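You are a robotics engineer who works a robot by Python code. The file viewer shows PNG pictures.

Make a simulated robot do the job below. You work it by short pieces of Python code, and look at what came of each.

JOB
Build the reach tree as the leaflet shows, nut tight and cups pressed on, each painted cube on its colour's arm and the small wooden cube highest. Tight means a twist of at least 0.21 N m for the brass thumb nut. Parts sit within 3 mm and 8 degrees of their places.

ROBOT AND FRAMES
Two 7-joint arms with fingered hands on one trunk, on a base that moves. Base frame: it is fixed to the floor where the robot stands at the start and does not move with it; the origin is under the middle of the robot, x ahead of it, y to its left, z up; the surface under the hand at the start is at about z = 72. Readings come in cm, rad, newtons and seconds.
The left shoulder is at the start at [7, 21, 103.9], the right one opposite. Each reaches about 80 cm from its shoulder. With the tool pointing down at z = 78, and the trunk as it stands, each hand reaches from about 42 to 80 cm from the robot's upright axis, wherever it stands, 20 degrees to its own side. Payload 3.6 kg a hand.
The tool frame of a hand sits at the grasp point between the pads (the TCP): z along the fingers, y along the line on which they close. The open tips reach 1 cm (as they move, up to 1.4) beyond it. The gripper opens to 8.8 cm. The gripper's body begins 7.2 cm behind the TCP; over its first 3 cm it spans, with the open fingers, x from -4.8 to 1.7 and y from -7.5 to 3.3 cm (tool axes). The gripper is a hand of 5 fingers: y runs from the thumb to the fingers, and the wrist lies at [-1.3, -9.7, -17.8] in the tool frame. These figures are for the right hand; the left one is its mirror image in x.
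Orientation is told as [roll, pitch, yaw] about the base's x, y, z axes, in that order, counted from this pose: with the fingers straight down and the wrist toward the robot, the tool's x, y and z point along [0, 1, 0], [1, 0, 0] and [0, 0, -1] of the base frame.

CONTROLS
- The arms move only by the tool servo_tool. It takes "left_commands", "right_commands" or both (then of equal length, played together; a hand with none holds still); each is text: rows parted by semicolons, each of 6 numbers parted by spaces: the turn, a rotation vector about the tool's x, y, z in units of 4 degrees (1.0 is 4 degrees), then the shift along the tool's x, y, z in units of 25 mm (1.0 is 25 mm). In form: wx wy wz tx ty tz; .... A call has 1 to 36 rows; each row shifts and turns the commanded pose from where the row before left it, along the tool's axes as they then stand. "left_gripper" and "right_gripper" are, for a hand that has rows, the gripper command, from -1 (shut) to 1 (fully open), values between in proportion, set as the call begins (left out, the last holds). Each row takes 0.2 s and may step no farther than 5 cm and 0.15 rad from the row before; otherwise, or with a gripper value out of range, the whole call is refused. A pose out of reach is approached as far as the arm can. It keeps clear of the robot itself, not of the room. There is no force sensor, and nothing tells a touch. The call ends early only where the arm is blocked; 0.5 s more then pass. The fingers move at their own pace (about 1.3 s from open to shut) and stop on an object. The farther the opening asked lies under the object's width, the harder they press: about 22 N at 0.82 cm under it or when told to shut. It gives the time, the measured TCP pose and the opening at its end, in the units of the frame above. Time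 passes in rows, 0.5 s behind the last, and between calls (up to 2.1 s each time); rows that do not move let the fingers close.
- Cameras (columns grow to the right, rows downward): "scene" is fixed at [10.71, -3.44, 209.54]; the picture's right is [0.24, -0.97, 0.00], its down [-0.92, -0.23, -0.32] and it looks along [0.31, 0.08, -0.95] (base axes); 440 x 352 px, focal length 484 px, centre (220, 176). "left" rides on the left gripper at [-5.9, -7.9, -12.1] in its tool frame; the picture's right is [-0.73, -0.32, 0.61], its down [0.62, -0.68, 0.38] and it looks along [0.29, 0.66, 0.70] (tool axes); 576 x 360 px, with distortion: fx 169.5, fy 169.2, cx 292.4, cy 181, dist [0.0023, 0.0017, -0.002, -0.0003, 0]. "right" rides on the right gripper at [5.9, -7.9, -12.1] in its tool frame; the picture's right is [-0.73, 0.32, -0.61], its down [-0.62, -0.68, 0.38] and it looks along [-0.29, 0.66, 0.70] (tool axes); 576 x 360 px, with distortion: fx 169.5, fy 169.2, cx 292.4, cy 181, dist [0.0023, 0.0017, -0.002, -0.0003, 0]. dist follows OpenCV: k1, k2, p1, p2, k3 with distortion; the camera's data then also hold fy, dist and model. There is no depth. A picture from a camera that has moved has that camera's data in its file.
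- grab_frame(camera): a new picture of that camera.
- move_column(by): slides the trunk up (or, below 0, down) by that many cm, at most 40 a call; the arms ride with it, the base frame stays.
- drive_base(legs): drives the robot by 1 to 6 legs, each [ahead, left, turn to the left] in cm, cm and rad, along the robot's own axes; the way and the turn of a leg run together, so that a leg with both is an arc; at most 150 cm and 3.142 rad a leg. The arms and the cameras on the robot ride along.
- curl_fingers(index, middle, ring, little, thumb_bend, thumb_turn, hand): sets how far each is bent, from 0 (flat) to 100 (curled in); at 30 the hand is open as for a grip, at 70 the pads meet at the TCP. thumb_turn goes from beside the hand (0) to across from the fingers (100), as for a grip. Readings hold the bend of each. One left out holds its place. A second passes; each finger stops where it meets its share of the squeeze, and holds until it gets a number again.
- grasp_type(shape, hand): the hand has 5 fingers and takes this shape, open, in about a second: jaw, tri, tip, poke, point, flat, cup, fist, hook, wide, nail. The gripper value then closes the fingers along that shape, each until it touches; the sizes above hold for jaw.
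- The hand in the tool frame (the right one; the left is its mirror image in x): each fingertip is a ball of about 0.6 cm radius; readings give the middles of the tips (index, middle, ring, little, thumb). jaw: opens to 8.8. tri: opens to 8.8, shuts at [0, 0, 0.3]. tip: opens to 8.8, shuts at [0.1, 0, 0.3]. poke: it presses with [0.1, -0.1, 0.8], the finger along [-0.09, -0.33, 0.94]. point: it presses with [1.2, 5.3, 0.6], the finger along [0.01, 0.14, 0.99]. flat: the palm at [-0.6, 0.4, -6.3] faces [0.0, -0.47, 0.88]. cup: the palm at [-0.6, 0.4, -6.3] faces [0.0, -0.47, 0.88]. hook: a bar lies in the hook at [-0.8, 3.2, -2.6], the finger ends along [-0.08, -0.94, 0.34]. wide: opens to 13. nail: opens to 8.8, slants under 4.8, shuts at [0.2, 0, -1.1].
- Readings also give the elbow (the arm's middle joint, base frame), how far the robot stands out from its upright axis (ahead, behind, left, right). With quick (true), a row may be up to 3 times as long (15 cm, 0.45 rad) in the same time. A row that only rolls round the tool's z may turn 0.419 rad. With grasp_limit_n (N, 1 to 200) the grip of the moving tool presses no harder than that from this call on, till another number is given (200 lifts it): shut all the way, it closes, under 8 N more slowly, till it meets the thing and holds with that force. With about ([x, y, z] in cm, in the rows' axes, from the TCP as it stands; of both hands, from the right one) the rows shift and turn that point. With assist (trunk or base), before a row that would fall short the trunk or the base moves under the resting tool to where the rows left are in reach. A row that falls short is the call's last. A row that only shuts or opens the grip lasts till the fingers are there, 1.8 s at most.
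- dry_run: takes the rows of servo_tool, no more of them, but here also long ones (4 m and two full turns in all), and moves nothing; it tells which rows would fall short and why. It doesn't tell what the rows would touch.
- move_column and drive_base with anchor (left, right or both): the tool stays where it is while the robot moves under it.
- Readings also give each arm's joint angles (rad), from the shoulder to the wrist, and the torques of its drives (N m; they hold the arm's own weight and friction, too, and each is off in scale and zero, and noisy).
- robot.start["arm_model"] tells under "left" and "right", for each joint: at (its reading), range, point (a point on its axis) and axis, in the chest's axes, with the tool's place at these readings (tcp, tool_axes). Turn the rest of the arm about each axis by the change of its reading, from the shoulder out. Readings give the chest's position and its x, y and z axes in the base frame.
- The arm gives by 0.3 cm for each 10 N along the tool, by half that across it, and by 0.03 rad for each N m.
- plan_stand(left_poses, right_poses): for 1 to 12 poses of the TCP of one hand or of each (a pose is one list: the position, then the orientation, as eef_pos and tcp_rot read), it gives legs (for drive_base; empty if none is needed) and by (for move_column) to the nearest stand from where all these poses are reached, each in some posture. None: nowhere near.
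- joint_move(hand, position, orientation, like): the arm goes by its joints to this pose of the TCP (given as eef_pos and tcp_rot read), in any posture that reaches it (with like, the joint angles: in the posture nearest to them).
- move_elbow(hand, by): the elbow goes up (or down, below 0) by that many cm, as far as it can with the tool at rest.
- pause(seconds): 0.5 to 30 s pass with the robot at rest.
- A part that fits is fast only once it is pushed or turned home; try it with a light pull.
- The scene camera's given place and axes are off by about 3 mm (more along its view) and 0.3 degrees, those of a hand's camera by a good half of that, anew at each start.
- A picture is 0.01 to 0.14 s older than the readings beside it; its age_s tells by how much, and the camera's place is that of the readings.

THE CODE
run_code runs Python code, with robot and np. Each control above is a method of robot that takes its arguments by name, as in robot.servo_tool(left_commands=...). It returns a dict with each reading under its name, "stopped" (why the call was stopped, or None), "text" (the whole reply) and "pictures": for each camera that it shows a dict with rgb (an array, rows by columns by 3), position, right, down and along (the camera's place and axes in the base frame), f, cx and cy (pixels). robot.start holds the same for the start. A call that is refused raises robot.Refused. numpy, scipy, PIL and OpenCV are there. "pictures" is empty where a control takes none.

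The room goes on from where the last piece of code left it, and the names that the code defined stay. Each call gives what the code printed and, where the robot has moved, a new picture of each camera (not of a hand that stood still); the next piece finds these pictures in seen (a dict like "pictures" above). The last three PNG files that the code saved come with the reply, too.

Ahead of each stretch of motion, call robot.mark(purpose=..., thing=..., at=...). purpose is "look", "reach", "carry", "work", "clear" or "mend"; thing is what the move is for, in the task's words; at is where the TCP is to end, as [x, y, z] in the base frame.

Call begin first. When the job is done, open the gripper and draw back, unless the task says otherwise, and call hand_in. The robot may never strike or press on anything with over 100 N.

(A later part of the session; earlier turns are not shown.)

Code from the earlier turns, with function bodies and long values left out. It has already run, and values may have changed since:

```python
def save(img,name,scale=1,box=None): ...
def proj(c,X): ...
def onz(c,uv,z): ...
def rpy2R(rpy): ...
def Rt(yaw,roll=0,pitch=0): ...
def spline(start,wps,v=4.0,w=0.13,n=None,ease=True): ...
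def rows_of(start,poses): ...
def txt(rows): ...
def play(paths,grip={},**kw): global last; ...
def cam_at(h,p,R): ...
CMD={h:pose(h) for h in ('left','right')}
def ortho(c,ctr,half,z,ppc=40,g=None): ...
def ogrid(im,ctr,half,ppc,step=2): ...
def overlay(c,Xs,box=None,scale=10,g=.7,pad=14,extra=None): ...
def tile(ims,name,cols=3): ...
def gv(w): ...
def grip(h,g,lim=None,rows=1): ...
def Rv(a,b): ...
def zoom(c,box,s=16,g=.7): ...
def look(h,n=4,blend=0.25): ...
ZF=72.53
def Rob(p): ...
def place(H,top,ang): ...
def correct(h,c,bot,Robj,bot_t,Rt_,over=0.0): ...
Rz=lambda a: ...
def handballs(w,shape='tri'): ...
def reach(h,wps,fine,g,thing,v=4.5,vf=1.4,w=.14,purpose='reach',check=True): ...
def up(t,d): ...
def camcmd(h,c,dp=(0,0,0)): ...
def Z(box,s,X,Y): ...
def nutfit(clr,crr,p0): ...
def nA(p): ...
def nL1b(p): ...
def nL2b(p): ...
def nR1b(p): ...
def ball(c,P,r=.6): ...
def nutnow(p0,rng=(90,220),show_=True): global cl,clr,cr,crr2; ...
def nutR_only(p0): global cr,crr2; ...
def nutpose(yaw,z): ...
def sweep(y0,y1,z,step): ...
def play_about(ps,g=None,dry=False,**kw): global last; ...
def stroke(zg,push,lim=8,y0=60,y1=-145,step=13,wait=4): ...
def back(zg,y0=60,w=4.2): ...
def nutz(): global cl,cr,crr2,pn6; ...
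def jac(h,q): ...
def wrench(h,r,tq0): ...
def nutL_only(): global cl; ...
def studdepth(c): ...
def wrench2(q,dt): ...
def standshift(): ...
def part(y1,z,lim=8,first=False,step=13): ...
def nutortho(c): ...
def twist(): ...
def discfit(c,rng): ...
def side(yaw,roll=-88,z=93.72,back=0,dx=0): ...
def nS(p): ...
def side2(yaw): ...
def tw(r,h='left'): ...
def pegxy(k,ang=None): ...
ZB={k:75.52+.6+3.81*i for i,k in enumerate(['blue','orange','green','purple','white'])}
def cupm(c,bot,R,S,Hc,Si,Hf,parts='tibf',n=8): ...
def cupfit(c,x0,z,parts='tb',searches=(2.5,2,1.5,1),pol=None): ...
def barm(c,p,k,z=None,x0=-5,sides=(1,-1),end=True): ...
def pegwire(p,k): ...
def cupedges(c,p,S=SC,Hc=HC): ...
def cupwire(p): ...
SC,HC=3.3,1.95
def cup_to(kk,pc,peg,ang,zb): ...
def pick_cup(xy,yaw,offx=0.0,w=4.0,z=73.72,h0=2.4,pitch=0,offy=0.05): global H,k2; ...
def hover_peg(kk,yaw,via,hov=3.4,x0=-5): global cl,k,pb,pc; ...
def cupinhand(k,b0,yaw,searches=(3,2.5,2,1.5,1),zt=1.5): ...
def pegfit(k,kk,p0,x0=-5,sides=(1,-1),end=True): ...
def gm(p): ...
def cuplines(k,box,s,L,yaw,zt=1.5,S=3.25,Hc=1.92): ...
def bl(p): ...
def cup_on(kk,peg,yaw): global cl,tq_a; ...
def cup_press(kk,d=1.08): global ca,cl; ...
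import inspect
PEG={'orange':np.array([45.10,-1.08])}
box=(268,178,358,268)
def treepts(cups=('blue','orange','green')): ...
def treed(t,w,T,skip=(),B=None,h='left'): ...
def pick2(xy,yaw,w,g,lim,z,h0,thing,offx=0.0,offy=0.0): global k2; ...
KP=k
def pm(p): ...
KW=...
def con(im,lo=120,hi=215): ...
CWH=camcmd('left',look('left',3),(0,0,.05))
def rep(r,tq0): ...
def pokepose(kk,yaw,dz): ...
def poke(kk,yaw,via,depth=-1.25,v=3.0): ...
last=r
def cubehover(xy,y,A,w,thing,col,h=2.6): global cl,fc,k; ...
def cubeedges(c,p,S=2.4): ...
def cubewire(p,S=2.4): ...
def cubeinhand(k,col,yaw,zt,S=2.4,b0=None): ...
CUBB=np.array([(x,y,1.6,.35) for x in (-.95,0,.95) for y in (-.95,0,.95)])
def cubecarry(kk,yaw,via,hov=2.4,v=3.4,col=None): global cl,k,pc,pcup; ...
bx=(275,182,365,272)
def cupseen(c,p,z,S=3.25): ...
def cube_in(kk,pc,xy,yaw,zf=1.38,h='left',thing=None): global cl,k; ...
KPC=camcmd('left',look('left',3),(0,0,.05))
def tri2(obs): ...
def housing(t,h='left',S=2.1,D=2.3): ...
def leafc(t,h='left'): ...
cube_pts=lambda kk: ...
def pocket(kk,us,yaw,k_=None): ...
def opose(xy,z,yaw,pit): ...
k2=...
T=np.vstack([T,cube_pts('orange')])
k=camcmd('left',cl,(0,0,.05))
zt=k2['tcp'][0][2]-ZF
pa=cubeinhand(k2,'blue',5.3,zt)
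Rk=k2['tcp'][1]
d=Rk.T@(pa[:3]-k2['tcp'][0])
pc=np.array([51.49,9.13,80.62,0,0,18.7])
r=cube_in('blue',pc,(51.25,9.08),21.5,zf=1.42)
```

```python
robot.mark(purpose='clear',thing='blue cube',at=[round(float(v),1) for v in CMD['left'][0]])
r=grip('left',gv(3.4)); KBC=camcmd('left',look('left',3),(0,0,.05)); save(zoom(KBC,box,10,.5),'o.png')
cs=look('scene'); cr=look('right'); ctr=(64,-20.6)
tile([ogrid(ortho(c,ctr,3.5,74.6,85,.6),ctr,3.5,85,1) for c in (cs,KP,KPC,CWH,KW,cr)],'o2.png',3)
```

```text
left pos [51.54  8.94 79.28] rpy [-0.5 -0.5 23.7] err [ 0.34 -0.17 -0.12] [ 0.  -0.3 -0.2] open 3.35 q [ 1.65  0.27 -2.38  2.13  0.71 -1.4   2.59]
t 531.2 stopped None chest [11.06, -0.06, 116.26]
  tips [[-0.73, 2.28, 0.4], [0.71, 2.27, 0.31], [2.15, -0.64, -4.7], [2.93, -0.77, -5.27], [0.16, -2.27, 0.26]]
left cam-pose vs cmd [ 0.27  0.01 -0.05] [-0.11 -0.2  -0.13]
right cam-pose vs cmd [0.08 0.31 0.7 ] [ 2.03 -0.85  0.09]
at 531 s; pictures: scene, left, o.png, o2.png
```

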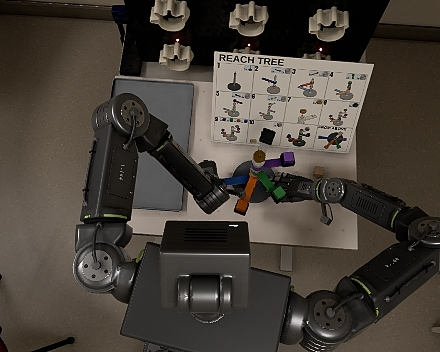

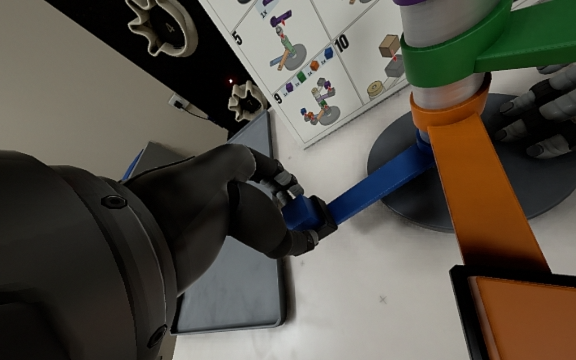

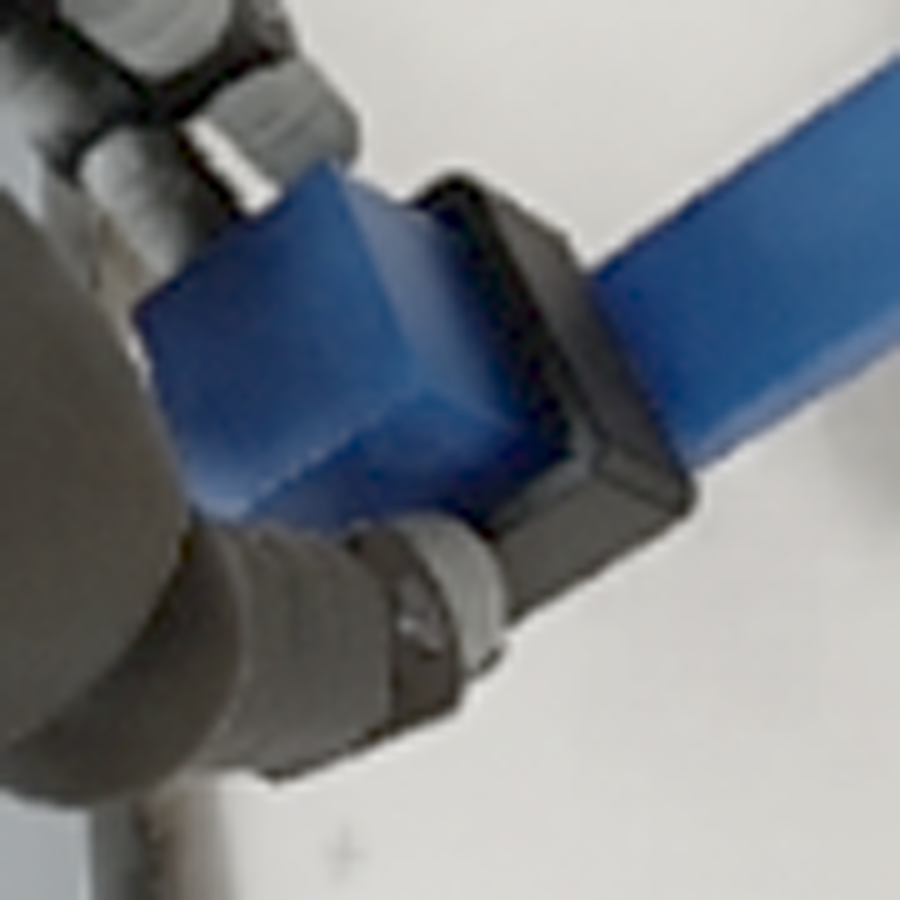

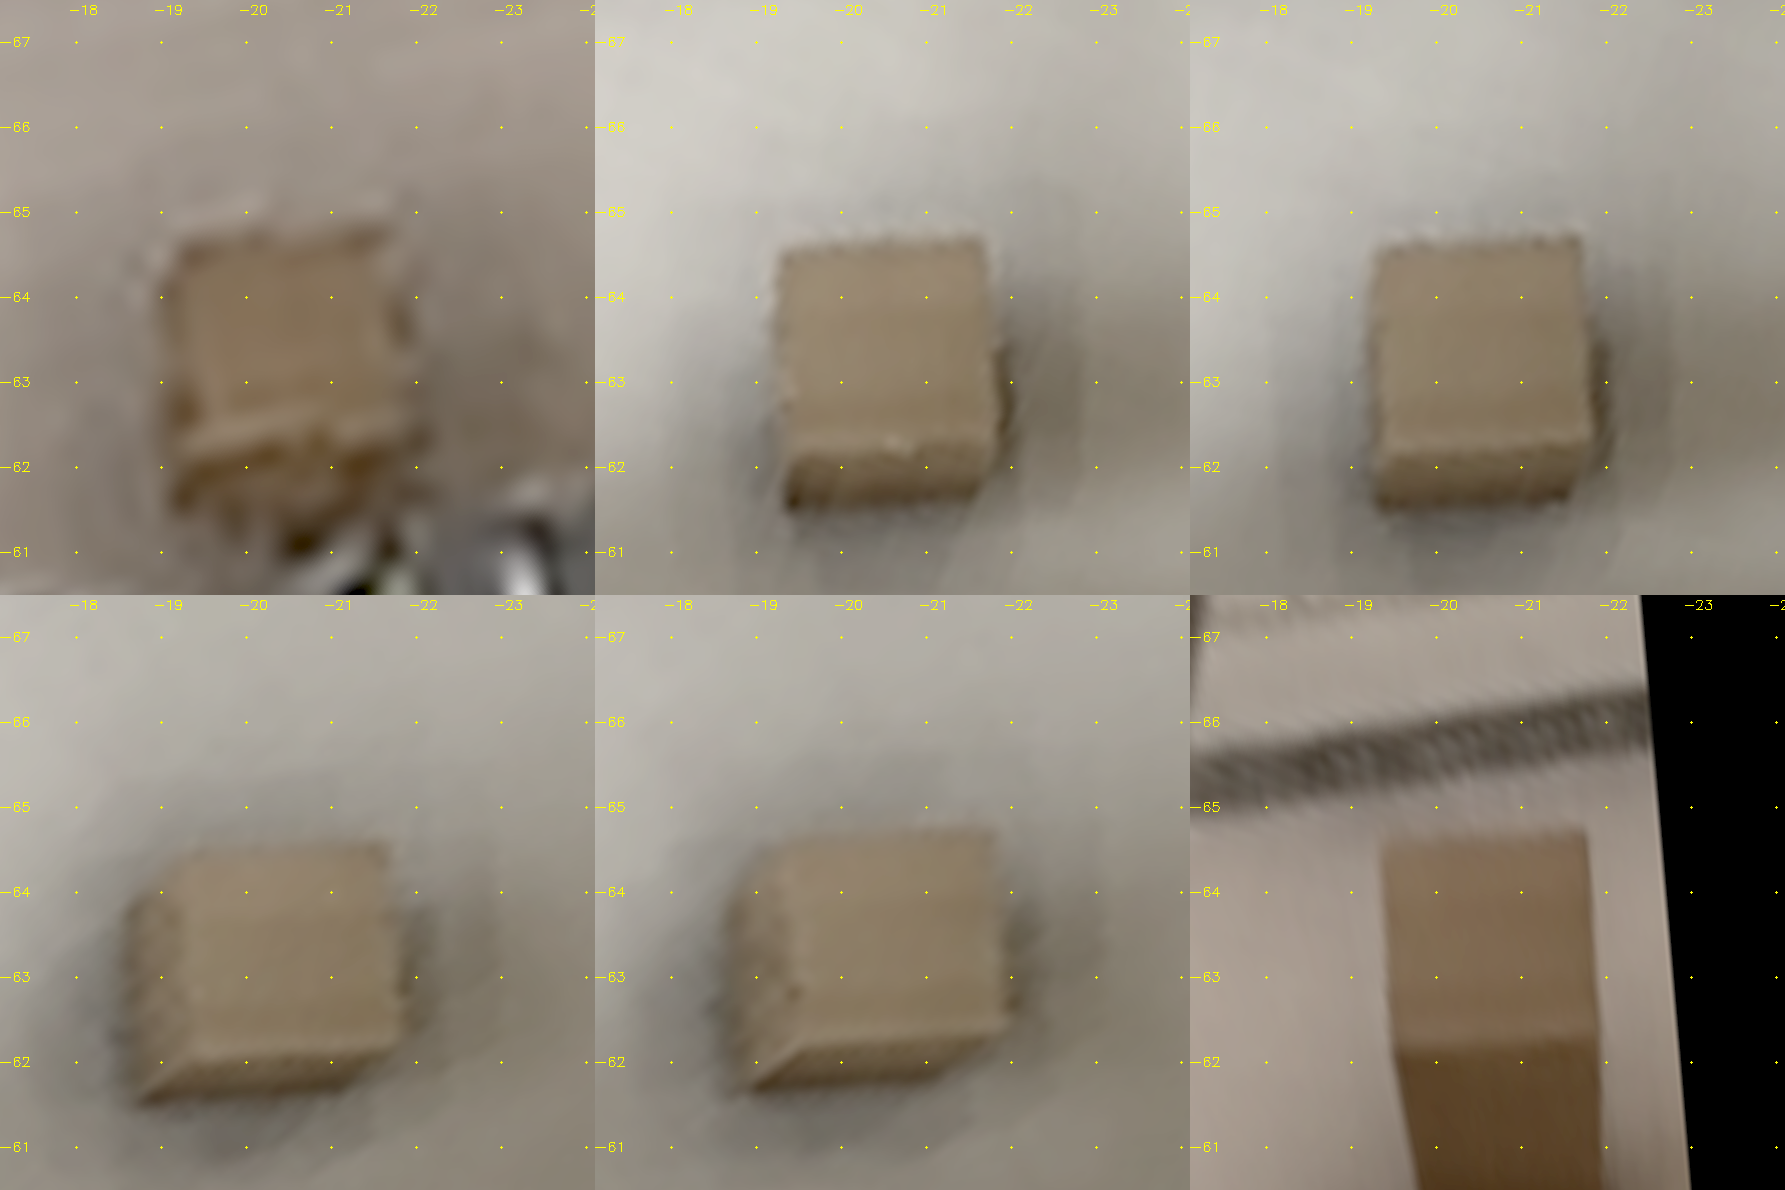

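```python
T=np.vstack([T,cube_pts('blue')]); print(last['right_fingertips'],last['right_shape'],last['right_joint angles'],last['right_elbow'])
FB=np.array([(x,y,z,.85) for x in (-4.3,-2.3,-.5,1.3) for y,z in ((8.8,-1.8),(7,-3),(5,-4.3),(3,-5.8))]+[(3.4,3.5,-3,.8),(2.8,1,-4.5,1.1),(-1.5,-1,-8.5,3.4),(-1.4,-6,-13,3.5),(-1.3,-9.7,-17.8,4.2),(6.3,-8.8,-13.2,2.2)]); FBm=FB*[-1,1,1,1]
wxy=np.array([63.45,-20.55]); R0=CMD['right'][1]; p0=CMD['right'][0]
tw_=(np.r_[wxy,72.3+1.65+.3],Rt(93.5,0))
WR=[(p0+[0,0,1.3],R0),(np.array([54.4,-19,75.3]),R0),(np.array([58.5,-21.5,78.3]),Rt(87,0)),up(tw_,4.4)]
for cand in (((44,22,91),-15),((44,20,92),-30)):
    tl=(np.array(cand[0],float),Rt(cand[1],0)); kk_=cam_at('left',*tl); print(cand,proj(kk_,np.array([[*PEG[n],ZB[n]+2] for n in ZB])).round(0).tolist())
WL=[up(CMD['left'],4.2),(np.array([47.5,16,87.5]),Rt(5,0)),(np.array([44.,22,91]),Rt(-15,0))]
psr=spline(CMD['right'],WR,2.2,.1); psl=spline(CMD['left'],WL,3,.12,n=len(psr))
print([treed(p,0,T,B=FBm,h='right')[:2] for p in psr],[float(leafc(p,'right')) for p in psr[-3:]],leafc(tw_,'right')); print([treed(p,3.4,T)[0] for p in psl])
print(robot.dry_run(left_commands=txt(rows_of(CMD['left'],psl)),right_commands=txt(rows_of(CMD['right'],psr)))['text'][:300])
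tq=(np.r_[PEG['white'],ZB['white']+3.35],Rt(82.7,0))
print(robot.dry_run(right_commands=txt(rows_of(CMD['right'],[WR[2],tw_,up(tw_,20),up(tq,3),tq])))['text'][:300], treed(tq,3.4,T,skip=(5,15),h='right'),leafc(tq,'right'))
```

```text
[[0.97, 8.15, -2.13], [-0.9, 8.87, -1.67], [-2.7, 8.29, -2.16], [-4.6, 6.46, -3.16], [3.45, 4.77, -4.03]] flat [1.312, 0.834, -2.121, 1.66, 2.142, -0.346, -1.204] [39.17, -42.1, 109.16]
((44, 22, 91), -15) [[519.0, 255.0], [1614.0, 1110.0], [-5196.0, -2480.0], [-816.0, 53.0], [-1462.0, 446.0]]
((44, 20, 92), -30) [[468.0, 209.0], [831.0, 398.0], [-29016808698.0, -4827527885.0], [-2919366.0, 535198.0], [1015288.0, -476147.0]]
[(1.52, 0), (3.02, 0), (4.63, 0), (4.82, 13), (4.71, 13), (4.51, 3), (4.34, 3), (4.22, 3), (4.14, 3), (4.18, 3), (4.21, 3), (4.17, 3), (4.14, 3), (3.97, 3), (3.8, 3), (3.68, 3), (3.63, 3), (3.8, 3), (4.14, 13), (4.41, 14), (4.35, 4), (4.49, 4)] [8.0, 6.2, 5.4] 3.2
[0.31, 1.82, 3.06, 3.36, 3.61, 3.92, 4.3, 4.6, 4.92, 5.26, 5.62, 5.99, 6.38, 6.79, 7.21, 7.65, 8.19, 9.77, 11.43, 13.13, 14.87, 15.66]
left hand would fall short: row 12, 13, 14, 15, 16 (row 12: joint 6, 7 at its end (1 is at the shoulder); short by 0.7 cm and 0.087 rad; another posture of the arm reaches the last pose; with assist the robot looks for a place from which the rows are in reach)
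right hand would fall short: row 21, 22
right hand would fall short: row 2, 3, 4, 5 (row 2: joint 3, 6 at its end (1 is at the shoulder); short by 4.1 cm and 0.07 rad; no clear posture reaches the last pose from here; it does with the base 10.0 cm ahead and 0.0 to the left; it does with the tool turned by [-0.07, -0.244, 0.0] rad about th (1.56, 0, array([ 0.7,  3. , -1. ,  0.7])) 12.9
at 531 s; pictures: scene
```

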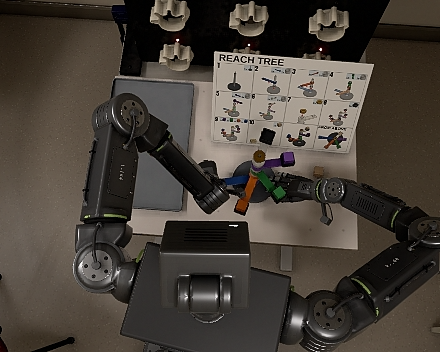

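```python
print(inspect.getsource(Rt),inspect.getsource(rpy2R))
R0=np.array([[0,1,0],[1,0,0],[0,0,-1.]]); print(Rt(23.7,0),CMD['left'][1])
Rr_=CMD['right'][1]; pr_=CMD['right'][0]
tw_=(np.r_[wxy,72.3+1.65+.3],Rt(93.5,0))
WR=[(pr_+[0,0,1.3],Rr_),(np.array([54.4,-19,75.3]),Rr_),(np.array([58.5,-21.5,78.3]),Rt(87,0)),up(tw_,4.4)]
for cand in (((44,22,91),-15),((44,20,92),-30),((45,22,92),-45)):
    tl=(np.array(cand[0],float),Rt(cand[1],0)); kk_=cam_at('left',*tl); print(cand,proj(kk_,np.array([[*PEG[n],ZB[n]+2] for n in ZB])).round(0).tolist())
WL=[up(CMD['left'],4.2),(np.array([48.5,16,87.5]),Rt(0,0)),(np.array([46.,22,92]),Rt(-30,0))]
psr=spline(CMD['right'],WR,2.2,.1); psl=spline(CMD['left'],WL,3,.12,n=len(psr))
print([treed(p,0,T,B=FBm,h='right')[:2] for p in psr],[float(leafc(p,'right')) for p in psr[-3:]],leafc(tw_,'right')); print([treed(p,3.4,T)[0] for p in psl])
print(robot.dry_run(left_commands=txt(rows_of(CMD['left'],psl)),right_commands=txt(rows_of(CMD['right'],psr)))['text'][:300])
tq=(np.r_[PEG['white'],ZB['white']+3.35],Rt(82.7,0))
print(robot.dry_run(right_commands=txt(rows_of(CMD['right'],[WR[2],tw_,up(tw_,20),up(tq,3),tq])))['text'][:300], treed(tq,3.4,T,skip=(5,15),h='right'),leafc(tq,'right'))
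```

```text
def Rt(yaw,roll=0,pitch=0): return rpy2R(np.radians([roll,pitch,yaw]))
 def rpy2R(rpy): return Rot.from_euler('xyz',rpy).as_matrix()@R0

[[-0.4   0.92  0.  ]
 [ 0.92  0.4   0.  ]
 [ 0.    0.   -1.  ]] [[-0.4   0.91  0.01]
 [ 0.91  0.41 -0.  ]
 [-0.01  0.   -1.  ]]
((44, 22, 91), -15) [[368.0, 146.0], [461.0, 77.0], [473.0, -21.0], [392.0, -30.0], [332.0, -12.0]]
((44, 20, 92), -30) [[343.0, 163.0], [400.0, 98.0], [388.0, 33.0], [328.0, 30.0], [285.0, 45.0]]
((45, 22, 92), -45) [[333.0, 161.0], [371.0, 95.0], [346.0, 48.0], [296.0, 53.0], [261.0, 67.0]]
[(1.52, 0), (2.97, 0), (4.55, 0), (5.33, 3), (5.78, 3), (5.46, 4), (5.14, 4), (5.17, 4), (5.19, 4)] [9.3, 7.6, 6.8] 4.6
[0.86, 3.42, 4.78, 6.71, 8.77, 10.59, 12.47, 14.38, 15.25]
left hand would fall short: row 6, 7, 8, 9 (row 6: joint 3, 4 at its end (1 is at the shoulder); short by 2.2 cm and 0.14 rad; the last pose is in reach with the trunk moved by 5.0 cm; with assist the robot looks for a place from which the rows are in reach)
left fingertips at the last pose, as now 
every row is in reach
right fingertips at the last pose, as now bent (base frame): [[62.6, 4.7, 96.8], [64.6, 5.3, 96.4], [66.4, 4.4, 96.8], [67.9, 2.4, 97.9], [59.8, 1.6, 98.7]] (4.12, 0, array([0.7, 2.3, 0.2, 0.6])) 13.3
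at 531 s; pictures: scene
```

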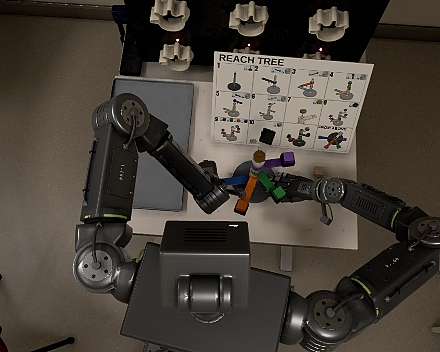

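```python
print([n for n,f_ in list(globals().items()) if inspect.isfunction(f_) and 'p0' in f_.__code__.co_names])
WL=[up(CMD['left'],4.2),(np.array([51.5,16,86.5]),Rt(0,0)),(np.array([51.,24,89]),Rt(-35,0))]
psl=spline(CMD['left'],WL,3,.12,n=len(psr)+1); psr=spline(CMD['right'],WR,2.2,.1,n=len(psl))
print(proj(cam_at('left',*WL[-1]),np.array([[*PEG[n],ZB[n]+2] for n in ZB])).round(0).tolist(),[treed(p,3.4,T)[0] for p in psl],[float(leafc(p)) for p in psl[-3:]])
tx=robot.dry_run(left_commands=txt(rows_of(CMD['left'],psl)),right_commands=txt(rows_of(CMD['right'],psr)))['text']; print(tx[:200])
if 'short' not in tx:
    robot.mark(purpose='reach',thing='small wooden cube',at=[round(float(v),1) for v in psr[-1][0]])
    r=play({'left':psl,'right':psr})
    r=robot.grasp_type(shape='tri',hand='right'); last=r; print(r['right_fingertips'],r['right_opening'])
    cr=look('right'); kr=camcmd('right',cr,(0,0,.05)); KR1=kr
    save(ogrid(ortho(kr,wxy,3.5,74.7,110,.6),wxy,3.5,110,1),'o.png')
```

```text
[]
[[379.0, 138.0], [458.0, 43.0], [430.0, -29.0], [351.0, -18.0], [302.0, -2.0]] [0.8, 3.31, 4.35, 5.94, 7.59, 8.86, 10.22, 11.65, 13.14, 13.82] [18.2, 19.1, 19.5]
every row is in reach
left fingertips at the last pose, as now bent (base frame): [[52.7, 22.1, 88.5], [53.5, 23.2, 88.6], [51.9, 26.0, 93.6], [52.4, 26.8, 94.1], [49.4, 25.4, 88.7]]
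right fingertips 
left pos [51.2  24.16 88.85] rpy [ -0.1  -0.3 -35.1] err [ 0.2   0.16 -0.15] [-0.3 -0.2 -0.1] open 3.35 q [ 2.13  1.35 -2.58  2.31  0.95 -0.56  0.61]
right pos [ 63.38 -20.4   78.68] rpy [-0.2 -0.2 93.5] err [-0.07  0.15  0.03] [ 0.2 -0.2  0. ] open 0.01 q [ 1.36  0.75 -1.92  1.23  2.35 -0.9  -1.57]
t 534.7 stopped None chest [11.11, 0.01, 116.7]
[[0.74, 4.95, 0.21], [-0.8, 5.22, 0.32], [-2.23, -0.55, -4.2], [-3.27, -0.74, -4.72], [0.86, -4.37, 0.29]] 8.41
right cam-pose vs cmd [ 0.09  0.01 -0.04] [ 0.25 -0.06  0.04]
at 536 s; pictures: scene, right, left, o.png
```

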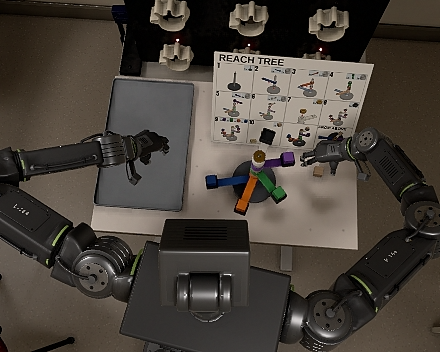

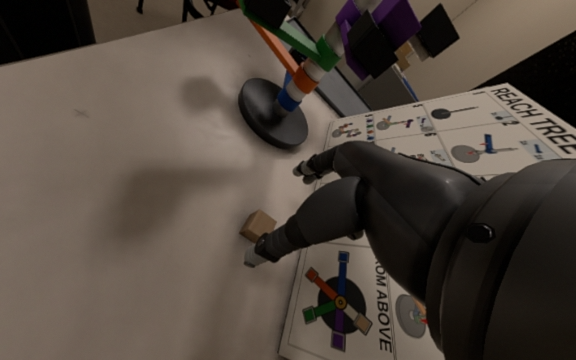

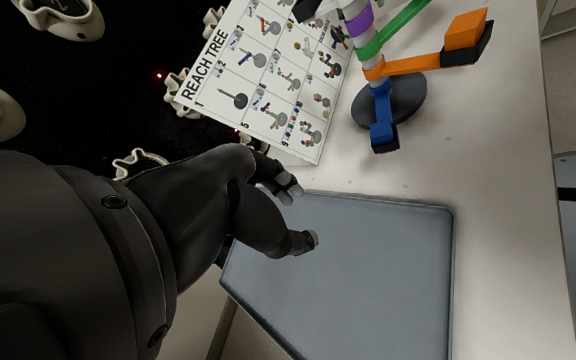

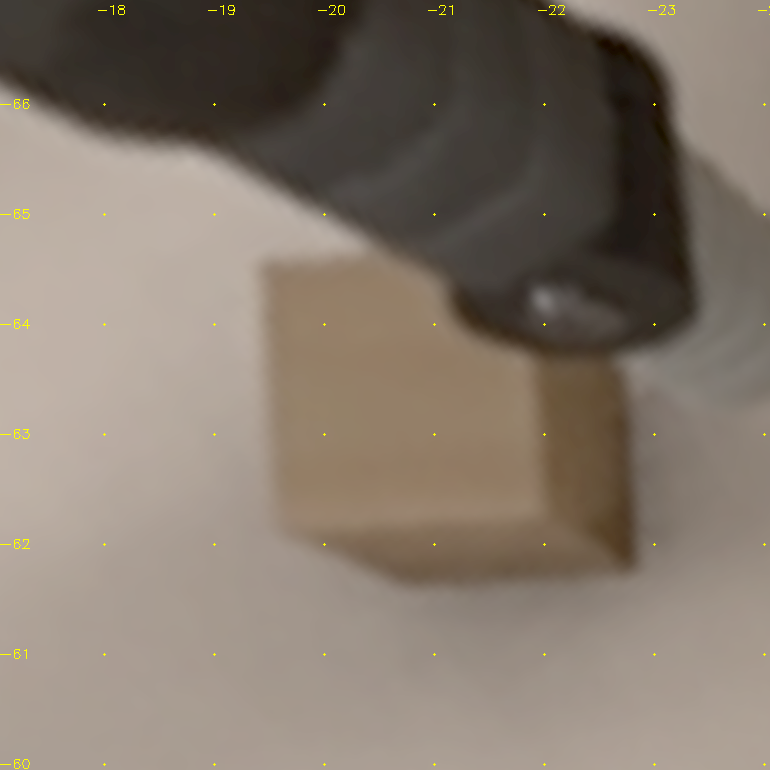

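```python
Rw=Rt(93.2,0); tw_=(np.array([63.42,-20.71,72.3+1.62])-Rw@np.array([0,.03,.3]),Rw)
robot.mark(purpose='reach',thing='small wooden cube',at=[round(float(v),1) for v in tw_[0]])
r=play({'right':[up(tw_,d) for d in (3.6,2.6,1.6,.7,0)]},{'right':gv(3.6)}); print([r['right_fingertips'][i] for i in (0,1,4)])
rb=(227,178,317,268)
if r['right_eef_pos'][2]-tw_[0][2]<.3:
    r=grip('right',gv(1.85),7); print(r['right_bend']); kr2=camcmd('right',look('right',3),(0,0,.05))
    save(overlay(kr2,cubewire(np.array([63.42,-20.71,72.3,0,0,93.2])),scale=10,g=.55,box=rb),'o.png')
```

```text
right pos [ 63.57 -20.55  74.31] rpy [ 0.   0.  93.2] err [0.15 0.19 0.09] [ 0.  0. -0.] open 3.54 q [ 1.27  0.7  -1.89  1.13  2.36 -0.89 -1.64]
t 537.2 stopped None chest [11.22, 0.03, 115.83]
[[0.75, 2.36, 0.45], [-0.69, 2.37, 0.36], [0.04, -2.49, 0.22]]
right pos [ 63.57 -20.56  74.31] rpy [ 0.   0.  93.2] err [0.15 0.18 0.09] [ 0.  0. -0.] open 1.95 q [ 1.27  0.7  -1.89  1.13  2.36 -0.89 -1.64]
t 538.9 stopped None chest [11.22, 0.04, 115.83]
  tips [[0.69, 1.56, 0.42], [-0.66, 1.6, 0.29], [-2.06, -0.61, -5.13], [-3.05, -0.67, -5.65], [-0.02, -1.79, 0.31]]
[61.0, 61.0, 99.0, 100.0, 60.0, 100.0]
right cam-pose vs cmd [ 0.05  0.09 -0.  ] [-0.02 -0.02  0.17]
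at 539 s; pictures: scene, right, o.png
```

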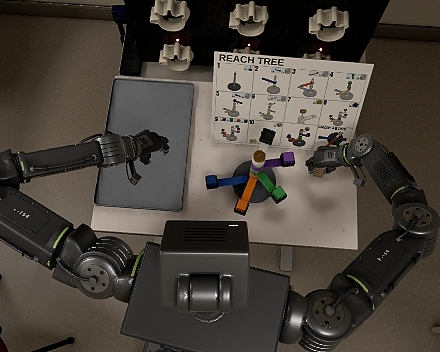

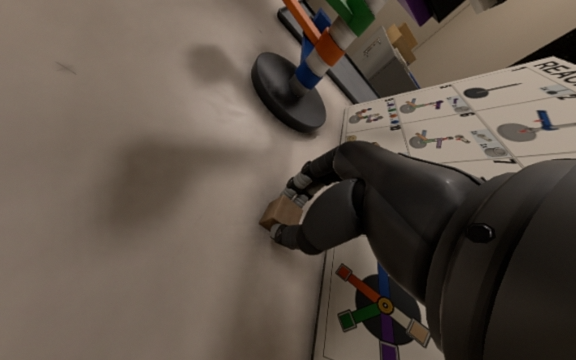

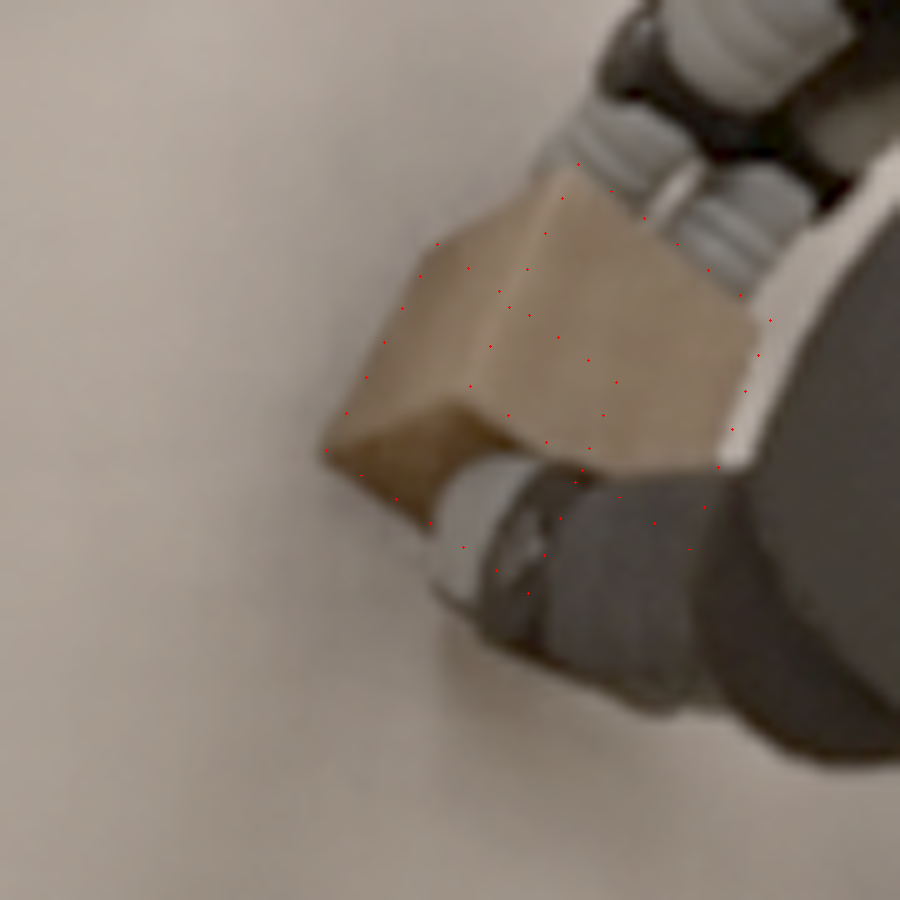

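```python
Rk=kr2['tcp'][1]; HR=(np.array([0.06,-0.02,2.0]),Rk.T@Rz(93.2))
W=[up(CMD['right'],5),place(HR,(64,-18.2,90.5),89),place(HR,(63.6,-11.5,95.6),85),place(HR,(*PEG['white'],ZB['white']+HC+2.4),82.7)]
ps=spline(CMD['right'],W,3.2,.14); B=np.vstack([handballs(2.3),CUBB]); d=[treed(p,3,T,B=B,h='right')[:2] for p in ps]; dl=[float(leafc(p,'right')) for p in ps]; print(d,min(dl))
if min(a for a,b in d)>1.5 and min(dl)>3:
    r=reach('right',W,None,None,'small wooden cube',v=3.2,purpose='carry')
    cr=look('right'); k=camcmd('right',cr,(0,0,.05)); b0=k['tcp'][0]+k['tcp'][1]@HR[0]; print(b0); rbx=(220,182,310,272)
    tile([overlay(k,cubewire(np.r_[b0,0,0,82.7]),scale=10,g=.5,box=rbx),overlay(k,cupwire(np.r_[PEG['white'],ZB['white'],0,0,82.7]),scale=10,g=.45,box=rbx)],'o.png',2)
```

```text
[(7.55, 4), (6.12, 14), (5.29, 14), (4.53, 14), (4.28, 14), (5.1, 20), (4.8, 20), (3.98, 20), (4.75, 20), (2.87, 15), (2.44, 15), (2.49, 15)] 5.5
12 rows: every row is in reach
right pos [62.58 -3.32 97.73] rpy [ 0.   0.1 82.7] err [-0.    0.2   0.02] [-0.   0.  -0.1] open 1.95 q [ 1.86  0.57 -1.98  1.64  2.2  -0.75 -0.67]
t 542.0 stopped None chest [11.2, 0.17, 115.68]
  elbow [44.31, -35.55, 122.52] tips [[0.72, 1.48, 0.42], [-0.66, 1.6, 0.29], [0.01, -1.91, 0.31]]
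right cam-pose vs cmd [ 0.07  0.18 -0.06] [-0.02 -0.08 -0.18]
[62.52 -3.53 95.76]
at 542 s; pictures: scene, right, o.png
```

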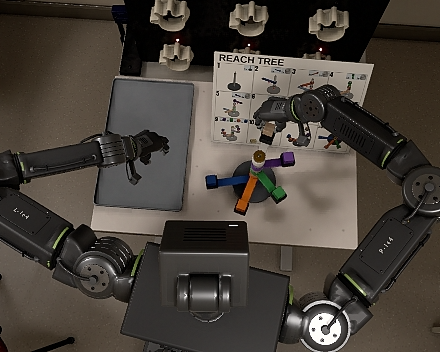

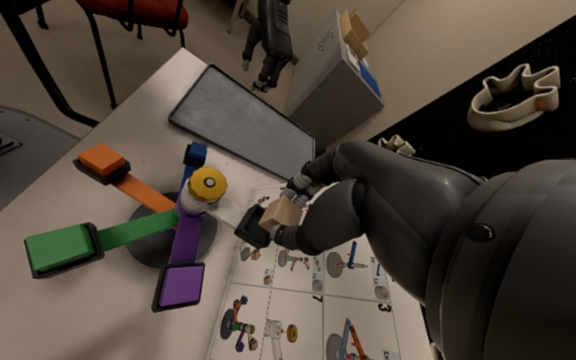

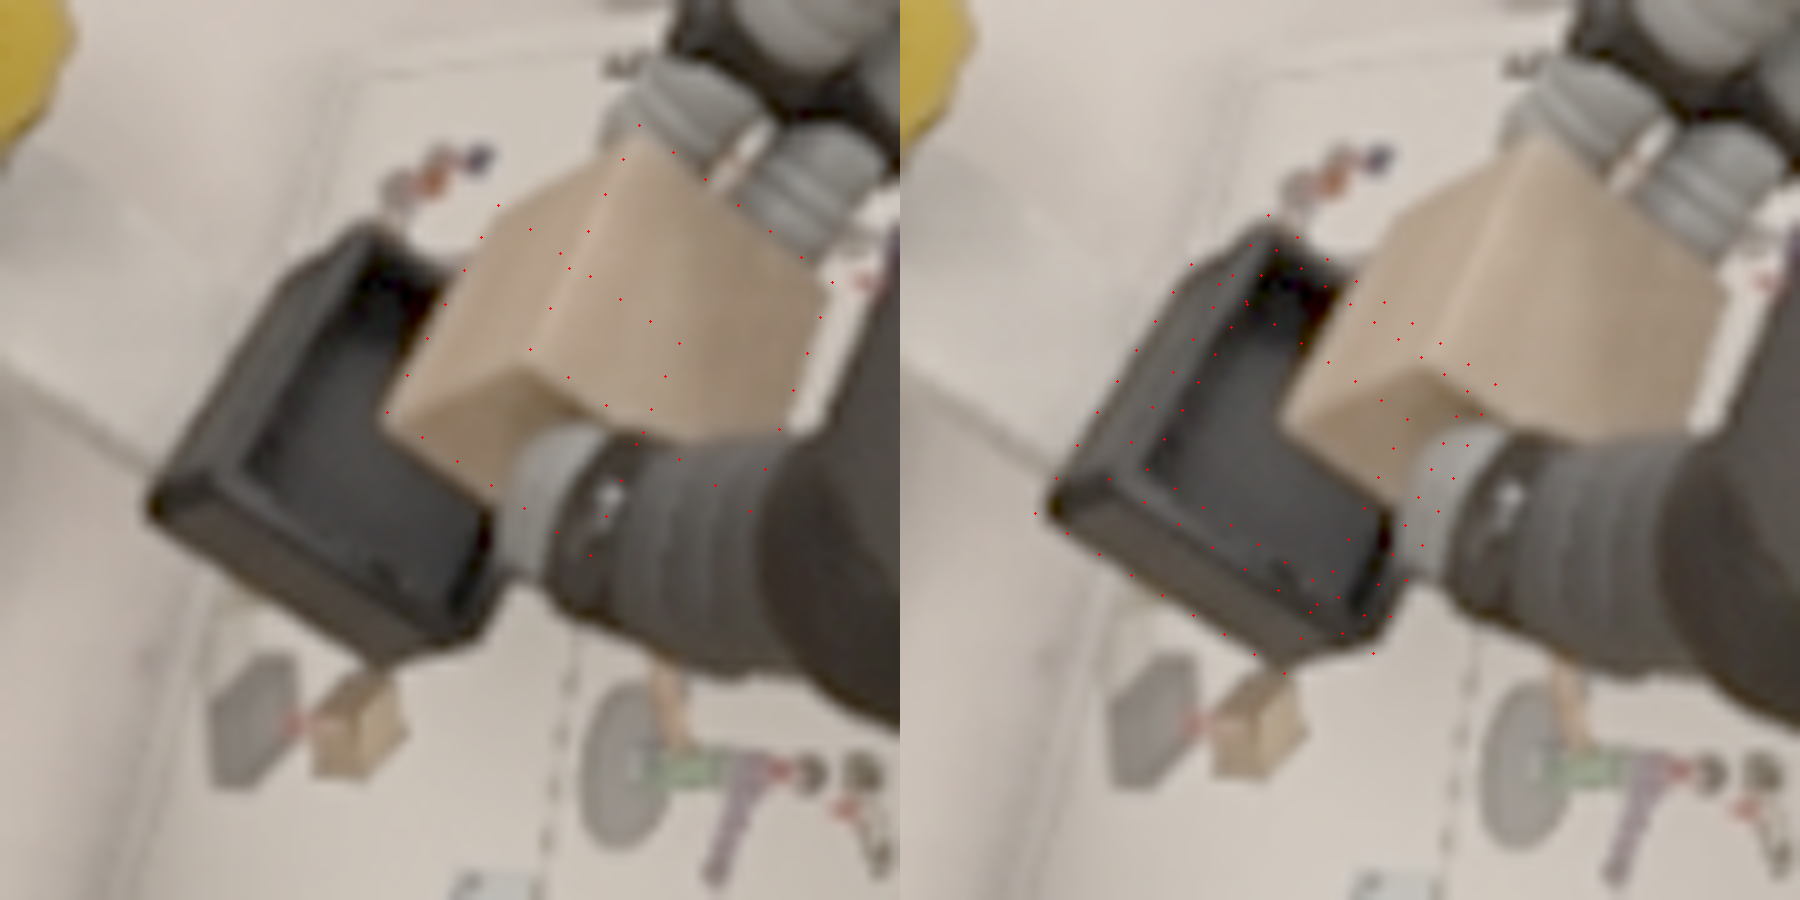

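```python
src=inspect.getsource(cuplines).replace('def cuplines(','def cuplinesR(').replace("R@np.array(e)","R@(np.array(e)*[1,-1,1])"); exec(src)
pcl=cuplinesR(k,rbx,10,{'ft':[(642,138),(822,285)],'sb':[(495,218),(383,410)],'nb':[(385,430),(490,503)],'st':[(625,160),(530,355)],'nt':[(535,372),(600,412)]},82.7,zt=2.0,S=2.4,Hc=2.4)
cs_=[onz(k,Z(rbx,10,*u),ZB['white']+HC)[:2] for u in ((378,250),(238,468),(455,622))]; c=(cs_[0]+cs_[2])/2; print(c,np.degrees(np.arctan2(*(cs_[0]-cs_[1])[::-1])),np.degrees(np.arctan2(*(cs_[2]-cs_[1])[::-1]))+90)
f=cupfit(k,[*PEG['white'],82.7],ZB['white'],'b',(2,1.5,1)); print(f[:3])
tgt=(c+f[0][:2]+PEG['white'])/3; print(tgt)
if np.linalg.norm(tgt-PEG['white'])<.15 and np.linalg.norm(pcl[:2]-b0[:2])<.25:
    pc=np.r_[pcl[:3],0,0,pcl[5]*.6+82.7*.4]; r=cube_in('white',pc,tgt,82.7,zf=1.42,h='right',thing='small wooden cube'); save(zoom(k,rb,10,.5),'o.png')
```

```text
cup [62.49 -3.66 95.76 -0.31  0.51 82.42] in tool [ 0.07 -0.16  2.  ] tilt in tool [ 0.37  0.47 -0.  ] res [-0.2 -0.3  0.3 -0.4 -0.2 -0.1  0.   0.1 -0.4  0.3 -0.   0. ]
[62.49 -3.58] 80.63328562977675 81.07885383440409
(array([62.48, -3.58, 82.71]), 0.027892244748126658, 16)
[62.5  -3.56]
right pos [62.59 -3.28 94.83] rpy [ 0.1 -0.1 83.1] err [0.01 0.13 0.1 ] [0.1 0.  0.2] open 2.12 q [ 1.8   0.56 -2.    1.62  2.18 -0.7  -0.7 ]
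t 543.9 stopped None chest [11.11, 0.08, 116.17]
   [[0.71, 1.51, 0.32], [-0.79, 1.5, 0.34], [-0.08, -1.97, 0.22]] [11.25, -0.32, 5.74, -0.7, 0.06, 0.25, -0.06] ez 0.1 was 0.02
right cam-pose vs cmd [-0.07  0.1   0.08] [0.13 0.06 0.26]
at 544 s; pictures: scene, right, o.png
```

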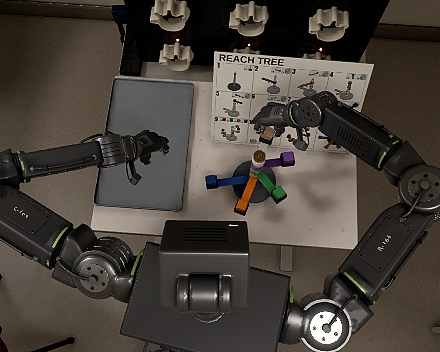

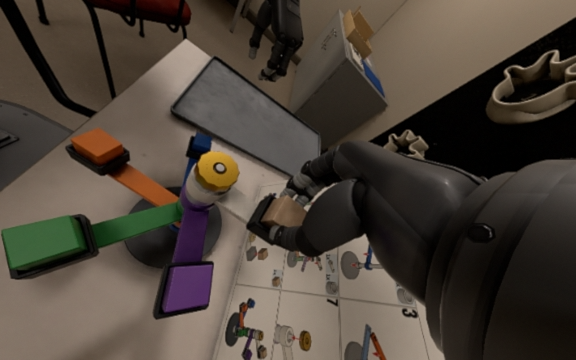

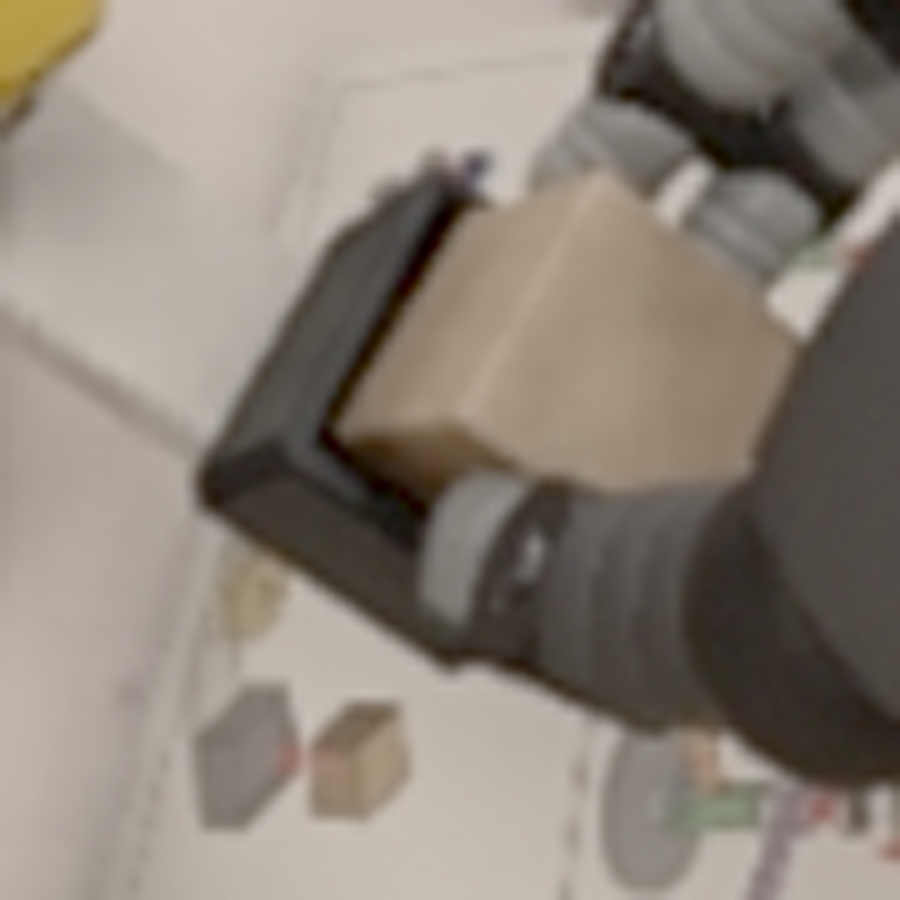

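```python
L={'ft':[(610,178),(795,345)],'sb':[(465,218),(338,425)],'nb':[(342,440),(420,505)],'st':[(590,195),(468,405)],'nt':[(470,432),(520,470)],'up':[(590,175),(490,208)]}
for zt_ in (1.3,1.5,1.7,2.0): p_=cuplinesR(k,rb,10,L,82.7,zt=zt_,S=2.4,Hc=2.4)
print(k['tcp'][0],ZB['white']+HC)
cl=look('left',6); cs=look('scene',6)
u=proj(cl,np.r_[PEG['white'],94])[0]; print(u)
tile([zoom(cl,(270,0,350,45),10,.5),zoom(cs,(248,112,288,152),20,.6)],'o.png',2)
save(zoom(look('right',8),(237,185,317,255),14,.45),'o2.png')
```

```text
cup [62.35 -3.47 93.48 11.12  0.45 82.63] in tool [ 0.23 -0.09  1.3 ] tilt in tool [-10.98   1.78  -0.  ] res [ 0.1  0.7  0.2  0.6  0.3 -0.3  0.1  0.3 -0.1 -0.1 -0.8 -0.5  0.6  0. ]
cup [62.42 -3.37 93.28 10.87  0.73 82.99] in tool [0.16 0.03 1.5 ] tilt in tool [-10.7    2.04  -0.  ] res [-0.3  0.4  0.3  0.5  0.2 -0.5  0.3  0.2 -0.2 -0.3 -1.  -0.6  0.5  0. ]
cup [62.5  -3.26 93.08 10.62  1.   83.34] in tool [0.1  0.14 1.7 ] tilt in tool [-10.42   2.27  -0.  ] res [-0.7  0.2  0.4  0.4  0.  -0.7  0.4  0.2 -0.4 -0.4 -1.1 -0.7  0.5  0. ]
cup [62.62 -3.11 92.78 10.26  1.35 83.86] in tool [0.   0.31 2.  ] tilt in tool [-10.02   2.57  -0.  ] res [-1.2 -0.2  0.6  0.3 -0.2 -0.9  0.6  0.2 -0.6 -0.7 -1.2 -0.8  0.5  0.1]
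[62.58 -3.41 94.78] 93.30999999999999
left cam-pose vs cmd [ 0.31  0.15 -0.08] [-0.26 -0.27 -0.06]
[301.42 -10.67]
right cam-pose vs cmd [-0.07  0.1   0.08] [0.13 0.06 0.26]
at 544 s; pictures: o.png, o2.png
```

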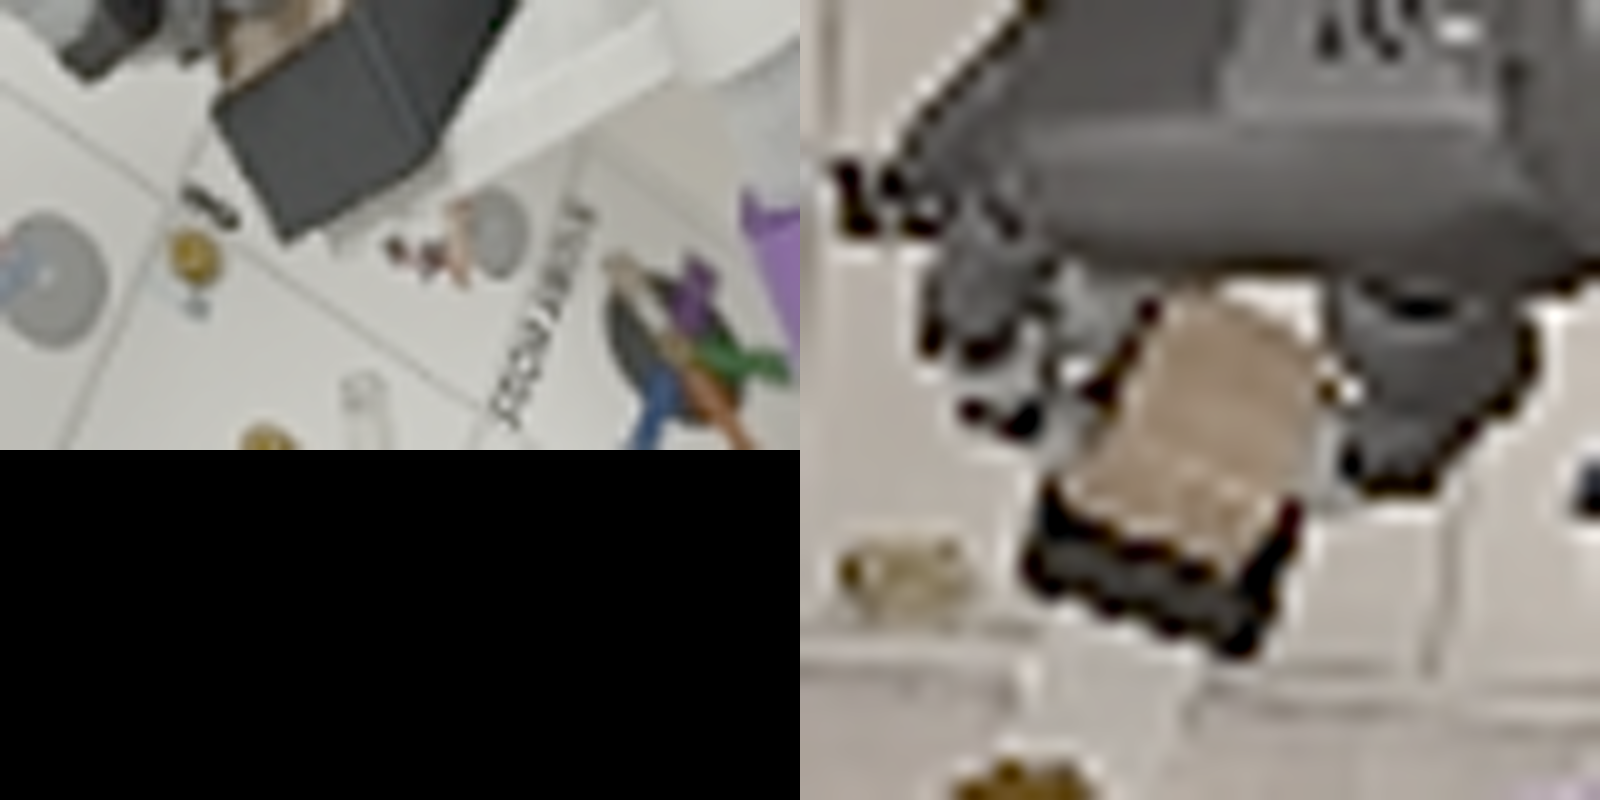

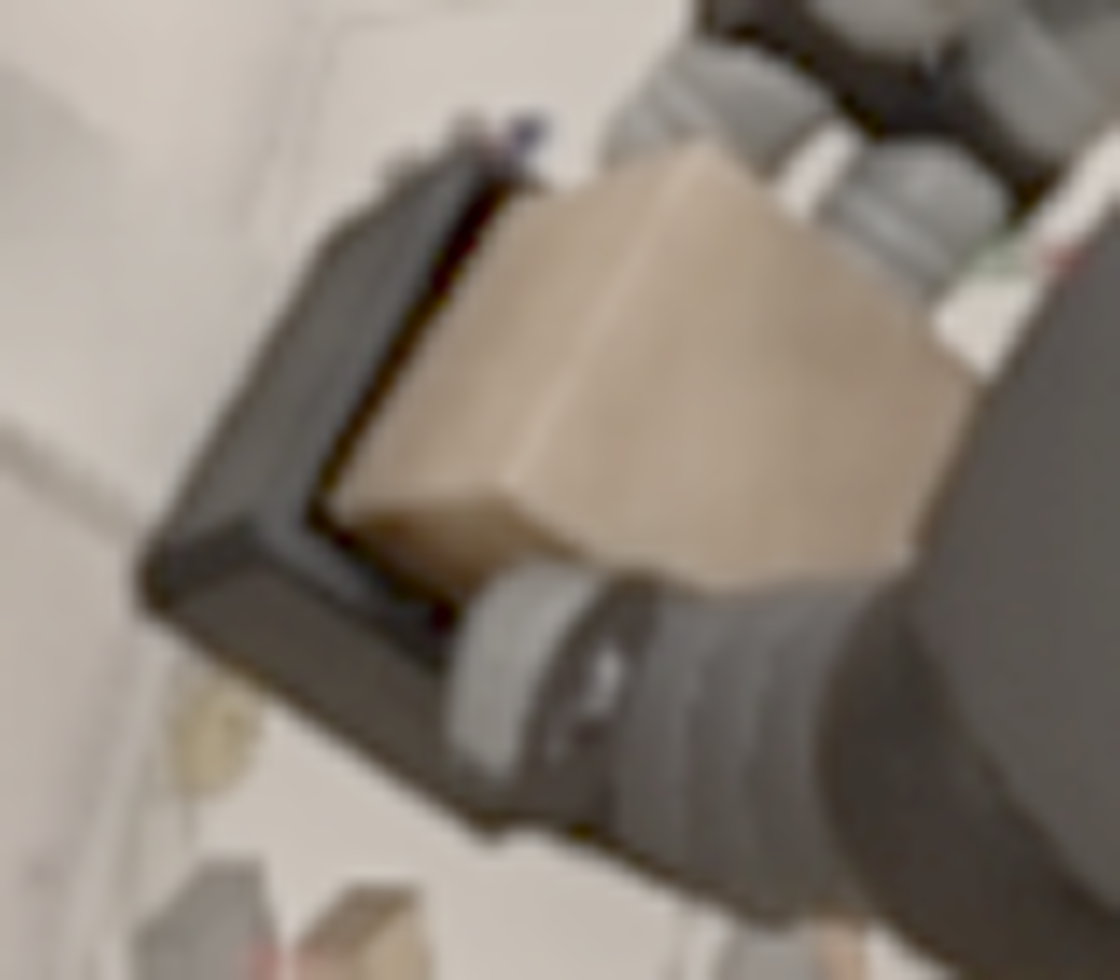

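```python
bot=np.array([62.44,-3.35,93.26]); Rc=Rob(np.r_[bot,10.8,.7,83])
def tg(xy,z,tilt): return correct('right',k,bot,Rc,np.r_[xy,z],Rv(tilt,0)@Rz(82.7))
rows=[tg((62.45,-3.38),93.45,9),tg((62.49,-3.5),93.42,5.5),tg((62.5,-3.55),93.25,3),tg((62.5,-3.55),93.0,3)]
print([treed(p,2.3,T,skip=(5,15),h='right')[0] for p in rows])
robot.mark(purpose='mend',thing='small wooden cube',at=[round(float(v),1) for v in rows[-1][0]])
r=play({'right':rows}); print([r['right_fingertips'][i] for i in (0,1,4)],r['right_joint torques'])
k=camcmd('right',look('right',6),(0,0,.05)); cs=look('scene',6)
tile([zoom(k,rb,10,.45),zoom(cs,(248,112,288,152),20,.6)],'o.png',2)
```

```text
[4.02, 4.05, 4.05, 4.05]
right pos [62.59 -3.19 94.73] rpy [-1.9  7.7 82.8] err [-0.04  0.23  0.26] [-0.  -0.2  0.3] open 2.04 q [ 1.87  0.47 -2.08  1.62  2.1  -0.74 -0.58]
t 545.2 stopped None chest [11.18, 0.14, 116.22]
[[0.71, 1.51, 0.32], [-0.8, 1.55, 0.47], [-0.08, -1.97, 0.22]] [12.18, 0.35, 5.2, -1.99, -0.35, -0.01, -0.09]
right cam-pose vs cmd [-0.08  0.1   0.13] [-0.06 -0.23  0.21]
at 545 s; pictures: scene, right, o.png
```

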